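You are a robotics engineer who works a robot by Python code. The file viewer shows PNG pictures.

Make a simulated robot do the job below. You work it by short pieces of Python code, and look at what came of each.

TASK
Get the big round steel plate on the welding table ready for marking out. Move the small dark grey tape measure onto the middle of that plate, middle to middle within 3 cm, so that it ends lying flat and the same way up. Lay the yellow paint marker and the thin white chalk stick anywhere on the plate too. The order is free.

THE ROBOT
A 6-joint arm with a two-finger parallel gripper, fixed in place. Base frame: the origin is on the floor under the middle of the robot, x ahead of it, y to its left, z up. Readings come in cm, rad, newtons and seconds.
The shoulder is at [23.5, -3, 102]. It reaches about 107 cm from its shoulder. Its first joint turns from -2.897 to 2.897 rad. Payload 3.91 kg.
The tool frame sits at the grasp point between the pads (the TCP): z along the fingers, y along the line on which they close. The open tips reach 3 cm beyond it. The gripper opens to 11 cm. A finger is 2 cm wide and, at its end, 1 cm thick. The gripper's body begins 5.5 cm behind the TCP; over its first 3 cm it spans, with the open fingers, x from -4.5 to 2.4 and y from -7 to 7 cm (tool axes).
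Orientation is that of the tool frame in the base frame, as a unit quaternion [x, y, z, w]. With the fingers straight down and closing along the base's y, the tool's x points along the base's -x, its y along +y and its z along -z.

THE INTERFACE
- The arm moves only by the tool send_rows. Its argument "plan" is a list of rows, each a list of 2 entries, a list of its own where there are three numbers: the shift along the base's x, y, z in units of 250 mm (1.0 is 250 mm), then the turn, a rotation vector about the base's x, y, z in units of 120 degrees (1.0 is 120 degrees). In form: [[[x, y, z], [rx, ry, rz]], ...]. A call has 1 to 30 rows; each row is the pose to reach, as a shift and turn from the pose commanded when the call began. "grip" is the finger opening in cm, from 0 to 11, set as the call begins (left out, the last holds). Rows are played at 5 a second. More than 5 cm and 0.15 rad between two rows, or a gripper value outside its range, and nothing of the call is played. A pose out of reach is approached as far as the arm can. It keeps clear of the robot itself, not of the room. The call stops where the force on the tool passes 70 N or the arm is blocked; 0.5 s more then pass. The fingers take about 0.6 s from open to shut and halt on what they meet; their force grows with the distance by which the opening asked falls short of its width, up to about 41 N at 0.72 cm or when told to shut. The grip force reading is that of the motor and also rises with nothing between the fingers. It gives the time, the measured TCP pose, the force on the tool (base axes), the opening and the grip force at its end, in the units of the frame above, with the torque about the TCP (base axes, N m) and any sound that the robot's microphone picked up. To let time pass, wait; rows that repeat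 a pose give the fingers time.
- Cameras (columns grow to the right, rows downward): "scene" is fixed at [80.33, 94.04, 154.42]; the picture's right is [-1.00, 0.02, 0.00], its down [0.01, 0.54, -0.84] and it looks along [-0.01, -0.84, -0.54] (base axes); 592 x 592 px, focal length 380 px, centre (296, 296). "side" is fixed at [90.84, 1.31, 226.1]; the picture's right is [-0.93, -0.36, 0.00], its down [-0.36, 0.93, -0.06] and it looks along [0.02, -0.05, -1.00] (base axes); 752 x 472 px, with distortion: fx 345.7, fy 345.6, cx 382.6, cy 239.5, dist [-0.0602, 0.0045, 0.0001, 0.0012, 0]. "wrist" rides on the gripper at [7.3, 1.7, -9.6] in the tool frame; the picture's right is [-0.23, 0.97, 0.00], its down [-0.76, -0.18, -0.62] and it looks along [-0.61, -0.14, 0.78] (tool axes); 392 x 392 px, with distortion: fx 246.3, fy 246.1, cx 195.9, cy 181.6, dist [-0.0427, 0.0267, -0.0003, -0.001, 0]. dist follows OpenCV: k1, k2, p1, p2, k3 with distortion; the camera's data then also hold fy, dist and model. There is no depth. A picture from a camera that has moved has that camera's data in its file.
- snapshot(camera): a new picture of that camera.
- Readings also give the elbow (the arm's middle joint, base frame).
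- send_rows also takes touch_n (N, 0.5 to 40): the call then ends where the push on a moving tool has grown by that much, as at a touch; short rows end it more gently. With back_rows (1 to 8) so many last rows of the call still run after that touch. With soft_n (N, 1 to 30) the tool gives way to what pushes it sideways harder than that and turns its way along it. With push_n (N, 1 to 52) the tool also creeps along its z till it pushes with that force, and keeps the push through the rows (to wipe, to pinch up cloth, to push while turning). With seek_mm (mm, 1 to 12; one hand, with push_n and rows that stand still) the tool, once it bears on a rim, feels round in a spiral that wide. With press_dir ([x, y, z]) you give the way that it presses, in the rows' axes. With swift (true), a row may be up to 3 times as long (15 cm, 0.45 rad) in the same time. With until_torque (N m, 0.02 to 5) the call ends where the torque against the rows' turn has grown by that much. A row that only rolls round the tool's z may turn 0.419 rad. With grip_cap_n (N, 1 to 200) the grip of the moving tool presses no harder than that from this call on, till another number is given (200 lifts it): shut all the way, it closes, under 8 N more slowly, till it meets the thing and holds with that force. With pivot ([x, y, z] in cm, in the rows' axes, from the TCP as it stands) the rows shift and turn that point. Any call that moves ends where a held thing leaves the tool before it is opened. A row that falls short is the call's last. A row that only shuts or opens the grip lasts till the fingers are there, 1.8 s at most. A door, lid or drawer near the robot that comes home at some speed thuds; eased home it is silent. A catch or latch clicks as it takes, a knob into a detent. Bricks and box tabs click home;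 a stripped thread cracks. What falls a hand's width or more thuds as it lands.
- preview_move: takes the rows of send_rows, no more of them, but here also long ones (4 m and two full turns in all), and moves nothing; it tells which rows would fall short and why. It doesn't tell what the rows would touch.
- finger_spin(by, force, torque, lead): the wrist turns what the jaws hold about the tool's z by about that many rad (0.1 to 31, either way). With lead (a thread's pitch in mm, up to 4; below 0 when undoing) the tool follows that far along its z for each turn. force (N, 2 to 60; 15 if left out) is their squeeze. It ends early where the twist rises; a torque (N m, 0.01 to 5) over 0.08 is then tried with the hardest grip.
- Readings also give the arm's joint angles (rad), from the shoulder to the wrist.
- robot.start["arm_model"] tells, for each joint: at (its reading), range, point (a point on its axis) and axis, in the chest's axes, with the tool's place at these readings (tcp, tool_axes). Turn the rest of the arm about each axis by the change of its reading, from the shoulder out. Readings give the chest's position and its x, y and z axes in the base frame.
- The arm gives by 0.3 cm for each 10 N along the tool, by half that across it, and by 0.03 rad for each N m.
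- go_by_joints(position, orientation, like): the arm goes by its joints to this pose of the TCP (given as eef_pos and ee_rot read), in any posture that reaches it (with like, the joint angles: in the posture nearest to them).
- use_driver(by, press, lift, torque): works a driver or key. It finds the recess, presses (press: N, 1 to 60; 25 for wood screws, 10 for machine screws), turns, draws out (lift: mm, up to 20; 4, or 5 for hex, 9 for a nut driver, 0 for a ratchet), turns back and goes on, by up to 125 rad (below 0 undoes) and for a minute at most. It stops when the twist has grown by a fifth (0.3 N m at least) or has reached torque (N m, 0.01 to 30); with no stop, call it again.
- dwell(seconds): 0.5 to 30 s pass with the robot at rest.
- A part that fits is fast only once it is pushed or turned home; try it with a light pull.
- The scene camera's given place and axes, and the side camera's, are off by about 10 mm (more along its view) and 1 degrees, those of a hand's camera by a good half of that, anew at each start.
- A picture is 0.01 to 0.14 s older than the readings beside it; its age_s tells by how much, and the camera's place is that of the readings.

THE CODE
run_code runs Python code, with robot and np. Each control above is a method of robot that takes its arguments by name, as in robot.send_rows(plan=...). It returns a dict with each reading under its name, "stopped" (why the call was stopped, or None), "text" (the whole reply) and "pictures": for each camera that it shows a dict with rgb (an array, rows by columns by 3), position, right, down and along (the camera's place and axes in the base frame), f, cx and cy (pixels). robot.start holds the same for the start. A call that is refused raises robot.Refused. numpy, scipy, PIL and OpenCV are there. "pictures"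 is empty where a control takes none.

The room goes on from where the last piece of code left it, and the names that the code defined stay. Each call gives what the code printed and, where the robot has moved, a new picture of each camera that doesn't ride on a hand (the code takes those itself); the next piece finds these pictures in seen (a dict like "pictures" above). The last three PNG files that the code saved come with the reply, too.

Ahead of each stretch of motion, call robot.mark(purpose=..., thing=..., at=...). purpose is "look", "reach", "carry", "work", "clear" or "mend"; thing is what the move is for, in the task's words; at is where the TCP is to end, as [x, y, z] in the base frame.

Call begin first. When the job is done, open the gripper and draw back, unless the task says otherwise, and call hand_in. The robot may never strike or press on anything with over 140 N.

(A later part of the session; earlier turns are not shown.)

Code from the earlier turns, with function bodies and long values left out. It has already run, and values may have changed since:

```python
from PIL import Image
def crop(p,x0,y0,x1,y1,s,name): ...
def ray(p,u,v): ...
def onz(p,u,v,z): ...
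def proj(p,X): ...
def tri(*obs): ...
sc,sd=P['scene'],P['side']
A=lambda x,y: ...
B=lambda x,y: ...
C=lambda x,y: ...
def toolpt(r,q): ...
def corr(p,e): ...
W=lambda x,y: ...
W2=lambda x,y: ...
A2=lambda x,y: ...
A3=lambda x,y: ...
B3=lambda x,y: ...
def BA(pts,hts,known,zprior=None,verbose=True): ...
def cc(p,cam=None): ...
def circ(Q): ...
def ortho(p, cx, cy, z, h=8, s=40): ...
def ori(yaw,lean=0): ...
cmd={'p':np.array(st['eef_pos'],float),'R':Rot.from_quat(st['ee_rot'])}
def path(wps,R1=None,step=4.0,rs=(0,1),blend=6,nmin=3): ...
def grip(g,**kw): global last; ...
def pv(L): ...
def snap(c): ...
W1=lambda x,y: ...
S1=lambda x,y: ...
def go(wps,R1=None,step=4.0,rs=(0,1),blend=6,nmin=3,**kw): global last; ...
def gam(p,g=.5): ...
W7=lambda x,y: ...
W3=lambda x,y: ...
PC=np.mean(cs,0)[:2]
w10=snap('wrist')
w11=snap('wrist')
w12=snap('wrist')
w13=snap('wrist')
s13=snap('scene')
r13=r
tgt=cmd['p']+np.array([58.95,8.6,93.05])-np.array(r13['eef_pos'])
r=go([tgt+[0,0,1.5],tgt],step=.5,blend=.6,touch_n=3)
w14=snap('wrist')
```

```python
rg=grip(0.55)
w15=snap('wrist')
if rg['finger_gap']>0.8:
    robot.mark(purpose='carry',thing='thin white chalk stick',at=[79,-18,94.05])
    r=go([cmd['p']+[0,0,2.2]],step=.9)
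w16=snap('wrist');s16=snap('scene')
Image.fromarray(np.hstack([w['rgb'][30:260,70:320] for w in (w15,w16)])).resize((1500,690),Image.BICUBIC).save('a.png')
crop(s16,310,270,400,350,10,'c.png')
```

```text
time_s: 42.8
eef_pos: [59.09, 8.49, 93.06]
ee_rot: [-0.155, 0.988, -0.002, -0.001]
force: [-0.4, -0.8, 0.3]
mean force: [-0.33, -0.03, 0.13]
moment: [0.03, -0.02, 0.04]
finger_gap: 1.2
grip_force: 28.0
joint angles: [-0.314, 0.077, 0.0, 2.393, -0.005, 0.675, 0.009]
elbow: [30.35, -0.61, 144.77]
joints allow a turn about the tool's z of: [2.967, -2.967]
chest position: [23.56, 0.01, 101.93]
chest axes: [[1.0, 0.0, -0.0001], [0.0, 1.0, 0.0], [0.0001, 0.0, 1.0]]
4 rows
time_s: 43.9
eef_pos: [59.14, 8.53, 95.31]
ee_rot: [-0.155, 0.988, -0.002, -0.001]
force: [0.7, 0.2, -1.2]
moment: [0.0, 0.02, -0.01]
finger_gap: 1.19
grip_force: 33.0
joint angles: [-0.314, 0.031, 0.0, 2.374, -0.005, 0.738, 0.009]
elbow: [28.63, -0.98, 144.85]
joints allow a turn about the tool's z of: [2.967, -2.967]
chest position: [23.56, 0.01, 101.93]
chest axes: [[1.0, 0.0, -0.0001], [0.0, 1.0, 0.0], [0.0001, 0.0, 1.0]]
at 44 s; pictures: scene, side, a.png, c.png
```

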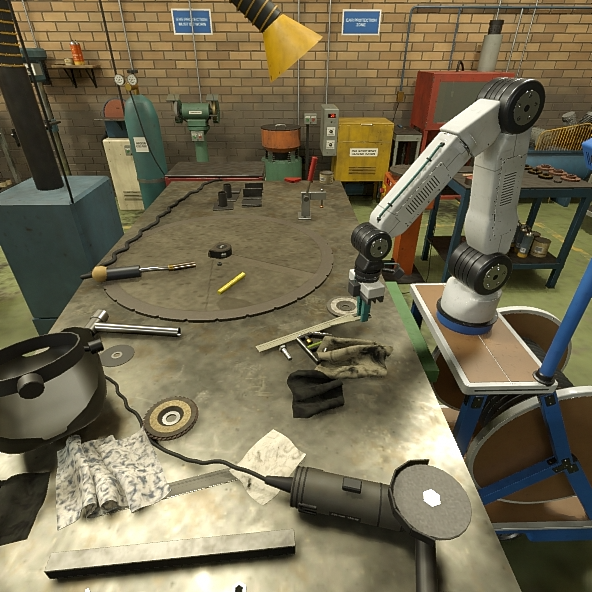

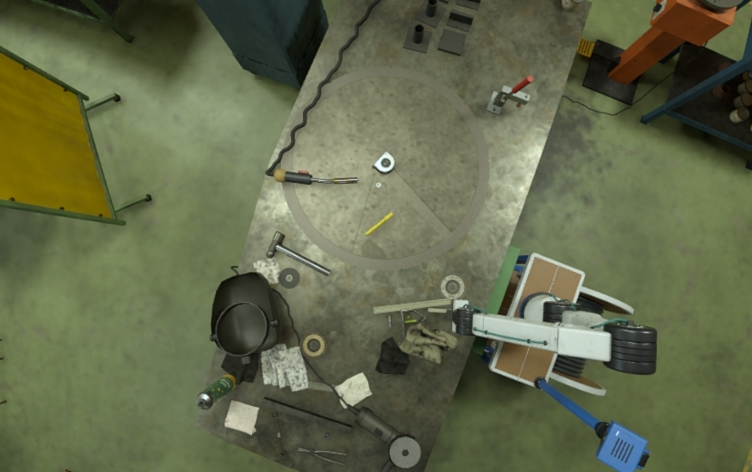

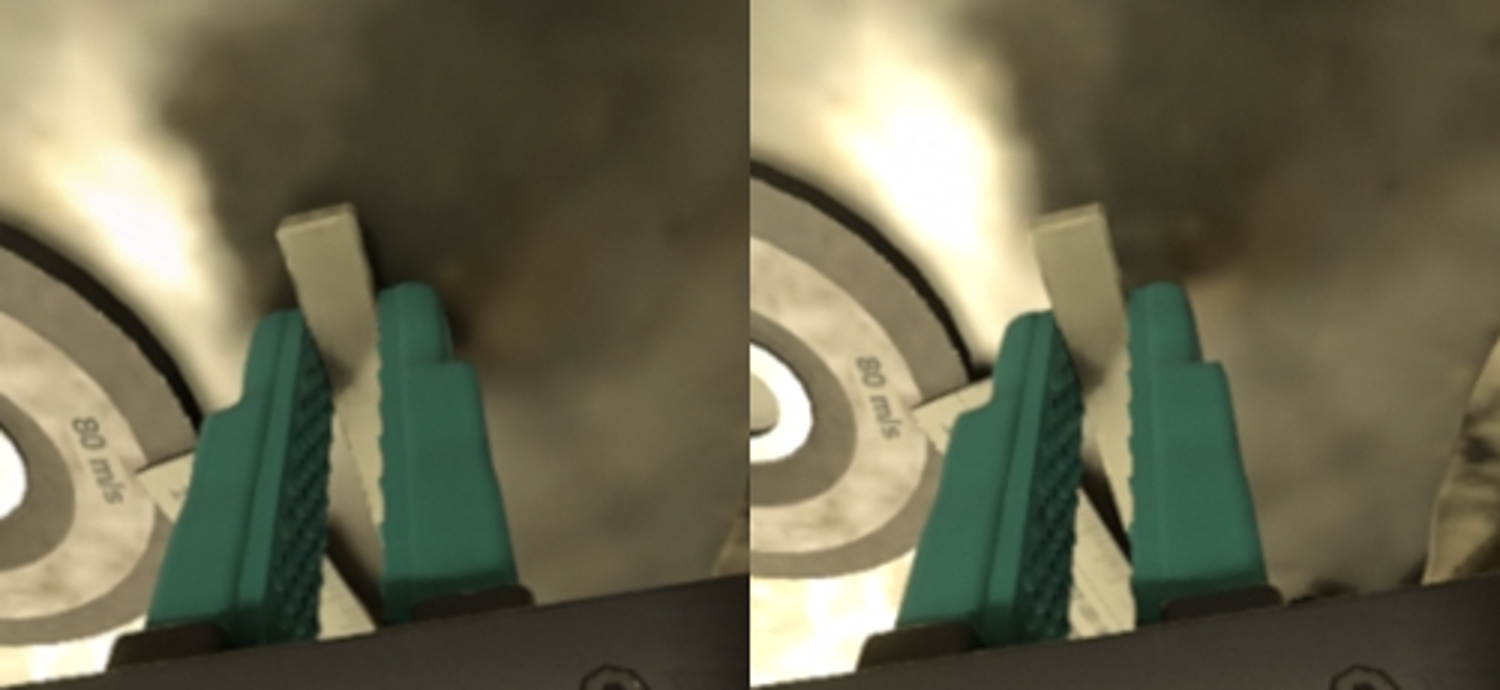

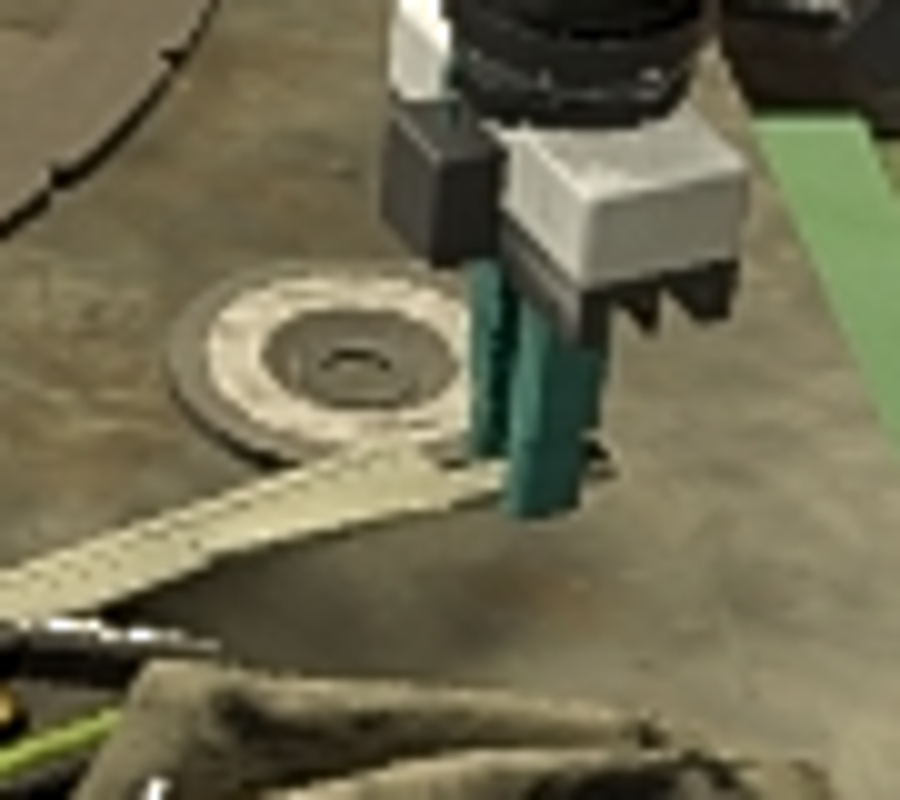

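```python
r=go([cmd['p']+[0.3,-0.4,2.2],[77.6,-17.5,97.5],[78.3,-18.3,95.1]],step=3.0,blend=2.5)
if not r['stopped']:
    r=go([[78.3,-18.3,93.85]],step=.3,touch_n=2.5)
w17=snap('wrist');s17=snap('scene')
Image.fromarray(np.hstack([w['rgb'][30:260,70:320] for w in (w16,w17)])).resize((1500,690),Image.BICUBIC).save('a.png')
crop(s17,230,220,330,300,10,'c.png')
```

```text
15 rows
time_s: 47.4
eef_pos: [78.22, -18.24, 95.03]
ee_rot: [-0.155, 0.988, -0.002, -0.001]
force: [-0.2, 0.6, -0.3]
moment: [0.01, -0.03, 0.0]
finger_gap: 1.19
grip_force: 32.8
joint angles: [0.271, 0.412, 0.0, 1.848, -0.005, 0.881, -0.578]
elbow: [43.89, -8.74, 139.7]
joints allow a turn about the tool's z of: [3.491, -2.443]
chest position: [23.56, 0.01, 101.93]
chest axes: [[1.0, 0.0, -0.0001], [0.0, 1.0, 0.0], [0.0001, 0.0, 1.0]]
7 rows
time_s: 49.2
eef_pos: [78.29, -18.33, 93.97]
ee_rot: [-0.155, 0.988, -0.002, -0.001]
force: [0.3, 0.2, 0.6]
moment: [-0.04, -0.03, -0.01]
finger_gap: 1.19
grip_force: 33.5
joint angles: [0.269, 0.428, 0.0, 1.855, -0.005, 0.86, -0.576]
elbow: [44.37, -8.81, 139.52]
joints allow a turn about the tool's z of: [3.491, -2.443]
chest position: [23.56, 0.01, 101.93]
chest axes: [[1.0, 0.0, -0.0001], [0.0, 1.0, 0.0], [0.0001, 0.0, 1.0]]
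stopped in row 7: the force on the tool changed by as much as was asked; the commanded pose now lies on the row's line, as far along as the tool got
at 49 s; pictures: scene, side, a.png, c.png
```

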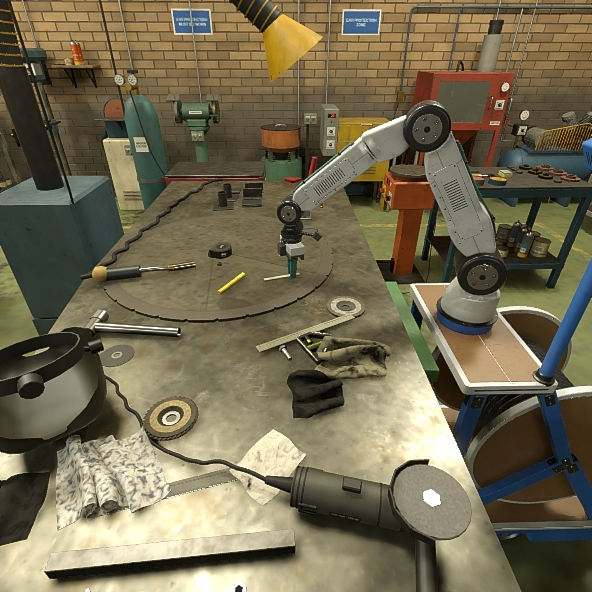

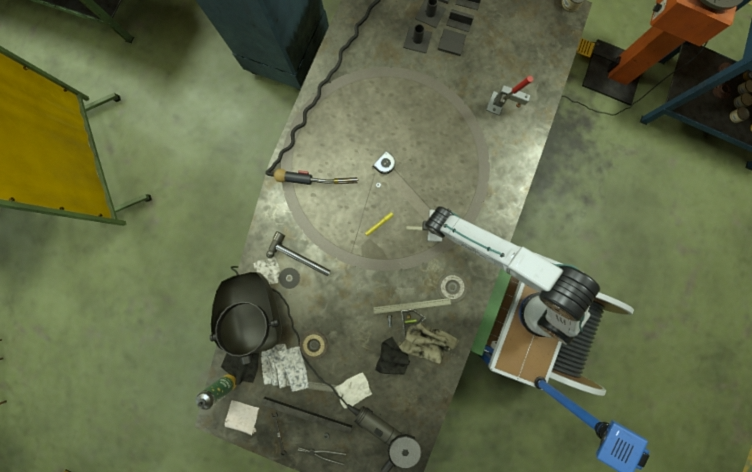

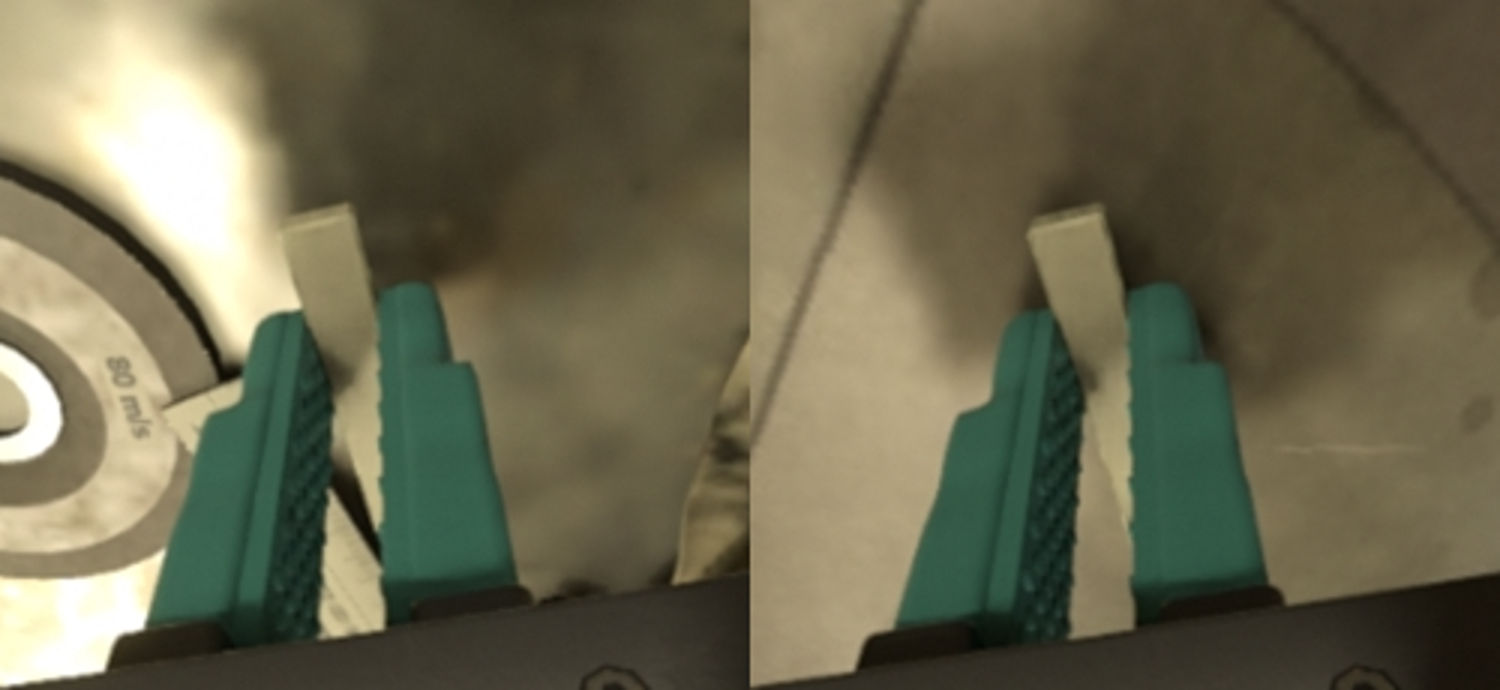

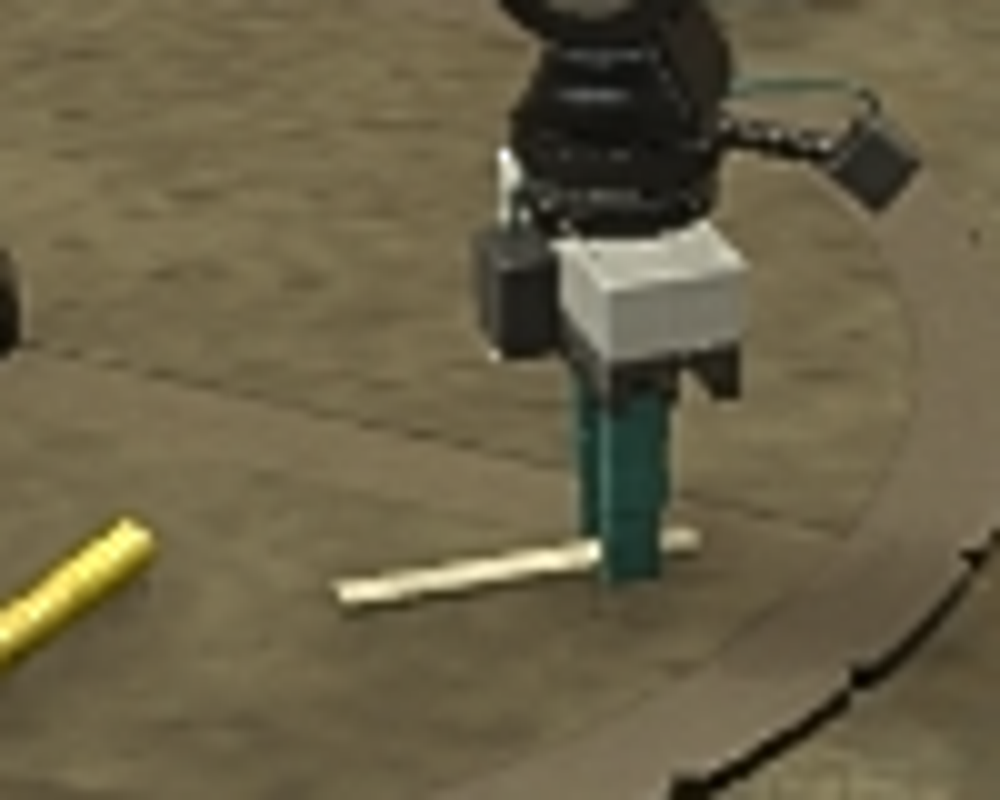

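```python
robot.mark(purpose='clear',thing='thin white chalk stick',at=[68,-14,112])
grip(4.5)
r=go([[78.3,-18.3,103],[68,-14,112]],step=4.4,blend=5)
sF=snap('scene');dF=snap('side')
crop(dF,260,50,510,290,4,'a.png')
Image.fromarray(np.hstack([p['rgb'][240:470,190:490] for p in (sd,dF)])).resize((1800,690),Image.BICUBIC).save('b.png')
Image.fromarray(np.hstack([ortho(cc(p),PC[0],PC[1],94,8,40) for p in (sF,dF)])).save('c.png')
print(PC)
```

```text
time_s: 50.0
eef_pos: [78.3, -18.33, 93.97]
ee_rot: [-0.155, 0.988, -0.002, -0.001]
force: [-0.1, -0.6, 0.3]
mean force: [0.1, -0.36, 0.44]
moment: [-0.01, -0.03, 0.01]
finger_gap: 4.51
grip_force: 0.0
joint angles: [0.269, 0.428, 0.0, 1.854, -0.005, 0.86, -0.576]
elbow: [44.37, -8.81, 139.52]
joints allow a turn about the tool's z of: [3.491, -2.443]
chest position: [23.56, 0.01, 101.93]
chest axes: [[1.0, 0.0, -0.0001], [0.0, 1.0, 0.0], [0.0001, 0.0, 1.0]]
8 rows
time_s: 52.1
eef_pos: [67.91, -13.8, 112.02]
ee_rot: [-0.155, 0.988, -0.002, -0.001]
force: [0.0, 0.1, 0.4]
moment: [0.03, -0.03, 0.02]
finger_gap: 4.51
grip_force: 0.0
joint angles: [0.236, 0.003, 0.0, 1.955, -0.005, 1.183, -0.545]
elbow: [27.58, -3.95, 144.93]
joints allow a turn about the tool's z of: [3.491, -2.443]
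chest position: [23.56, 0.01, 101.93]
chest axes: [[1.0, 0.0, 0.0], [0.0, 1.0, 0.0], [0.0, 0.0, 1.0]]
[104.34 -35.57]
at 52 s; pictures: scene, side, a.png, b.png, c.png
```

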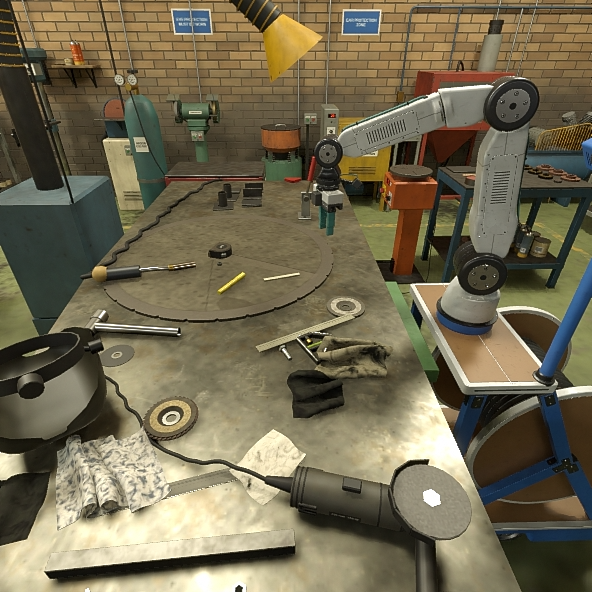

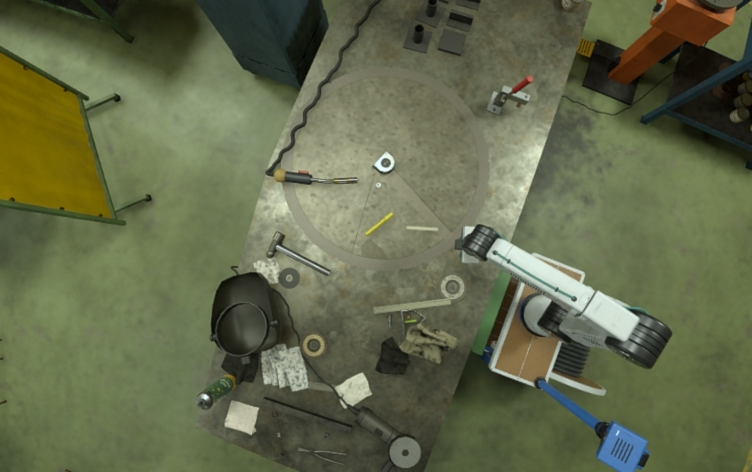

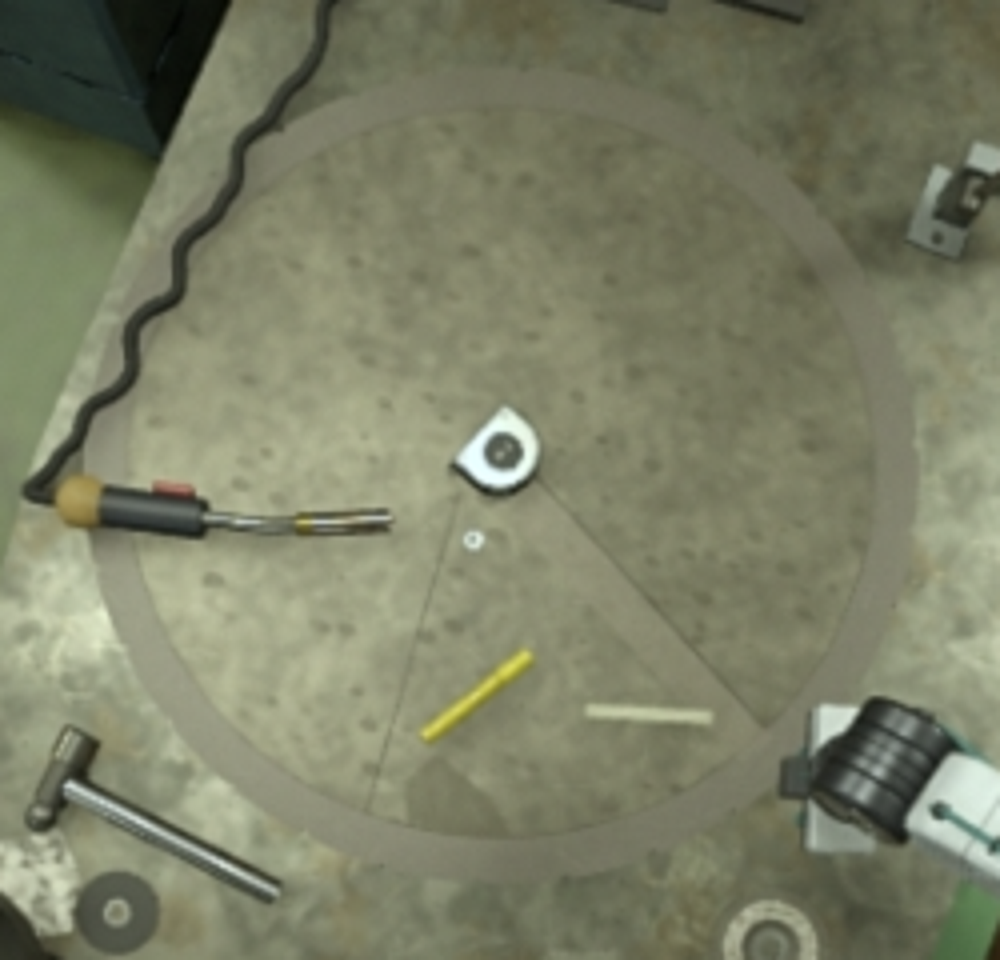

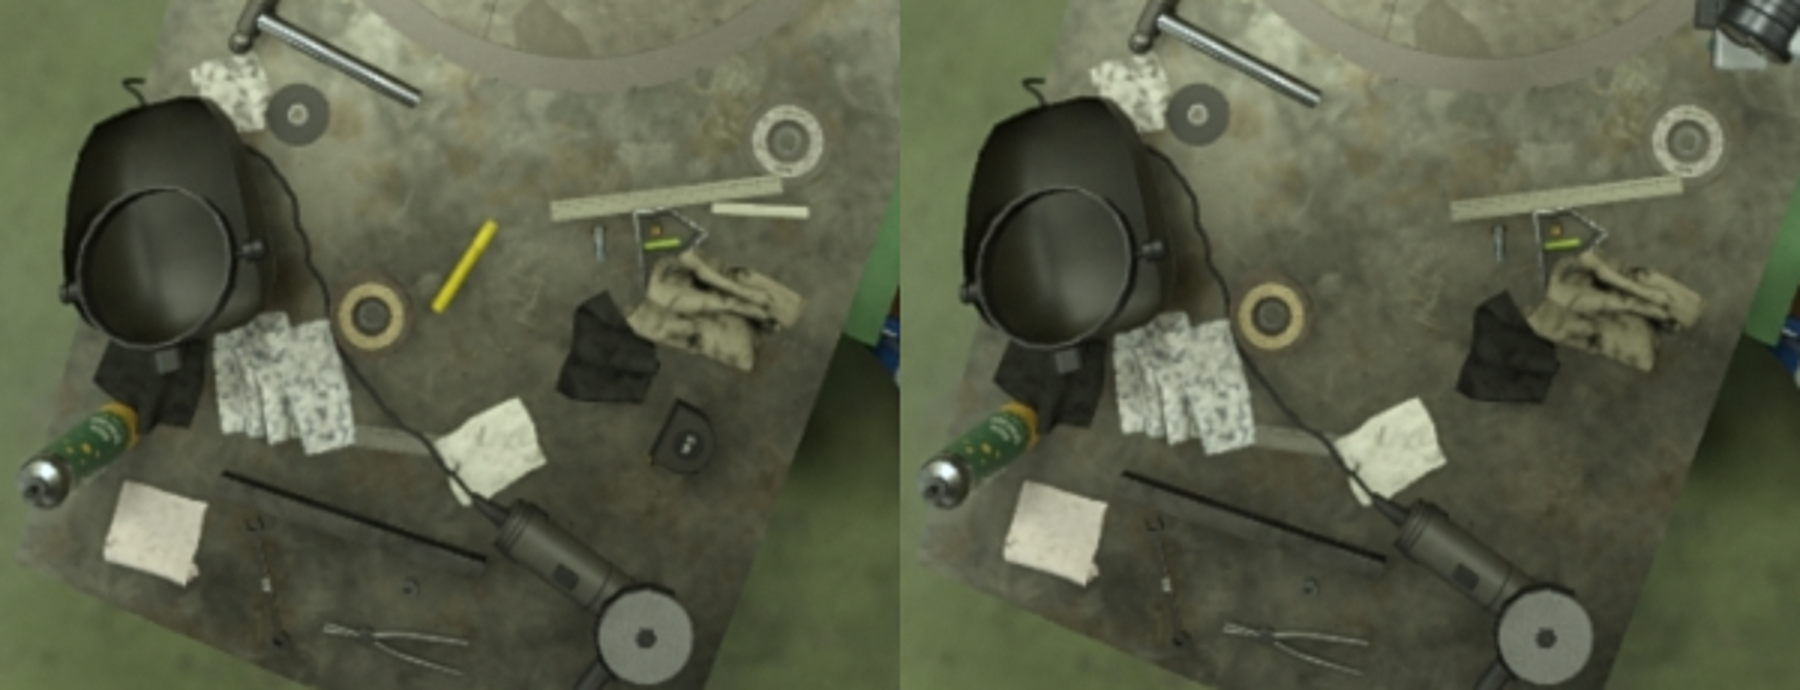

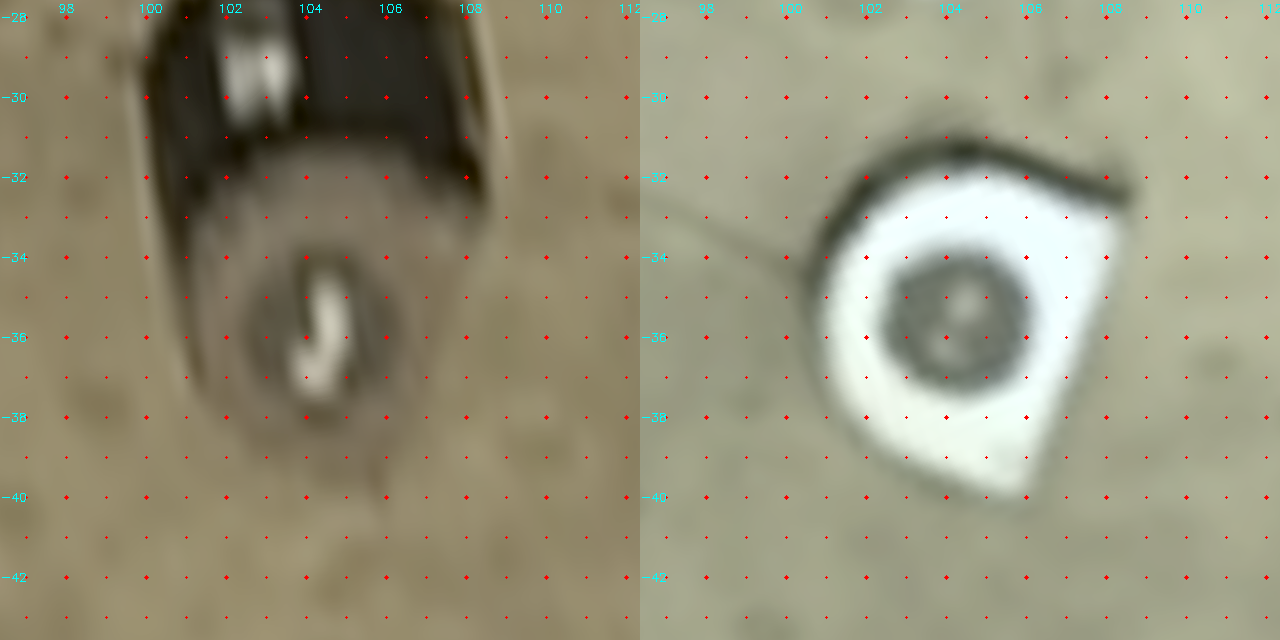

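Request:
hand_in()

```text
Handed in.
```

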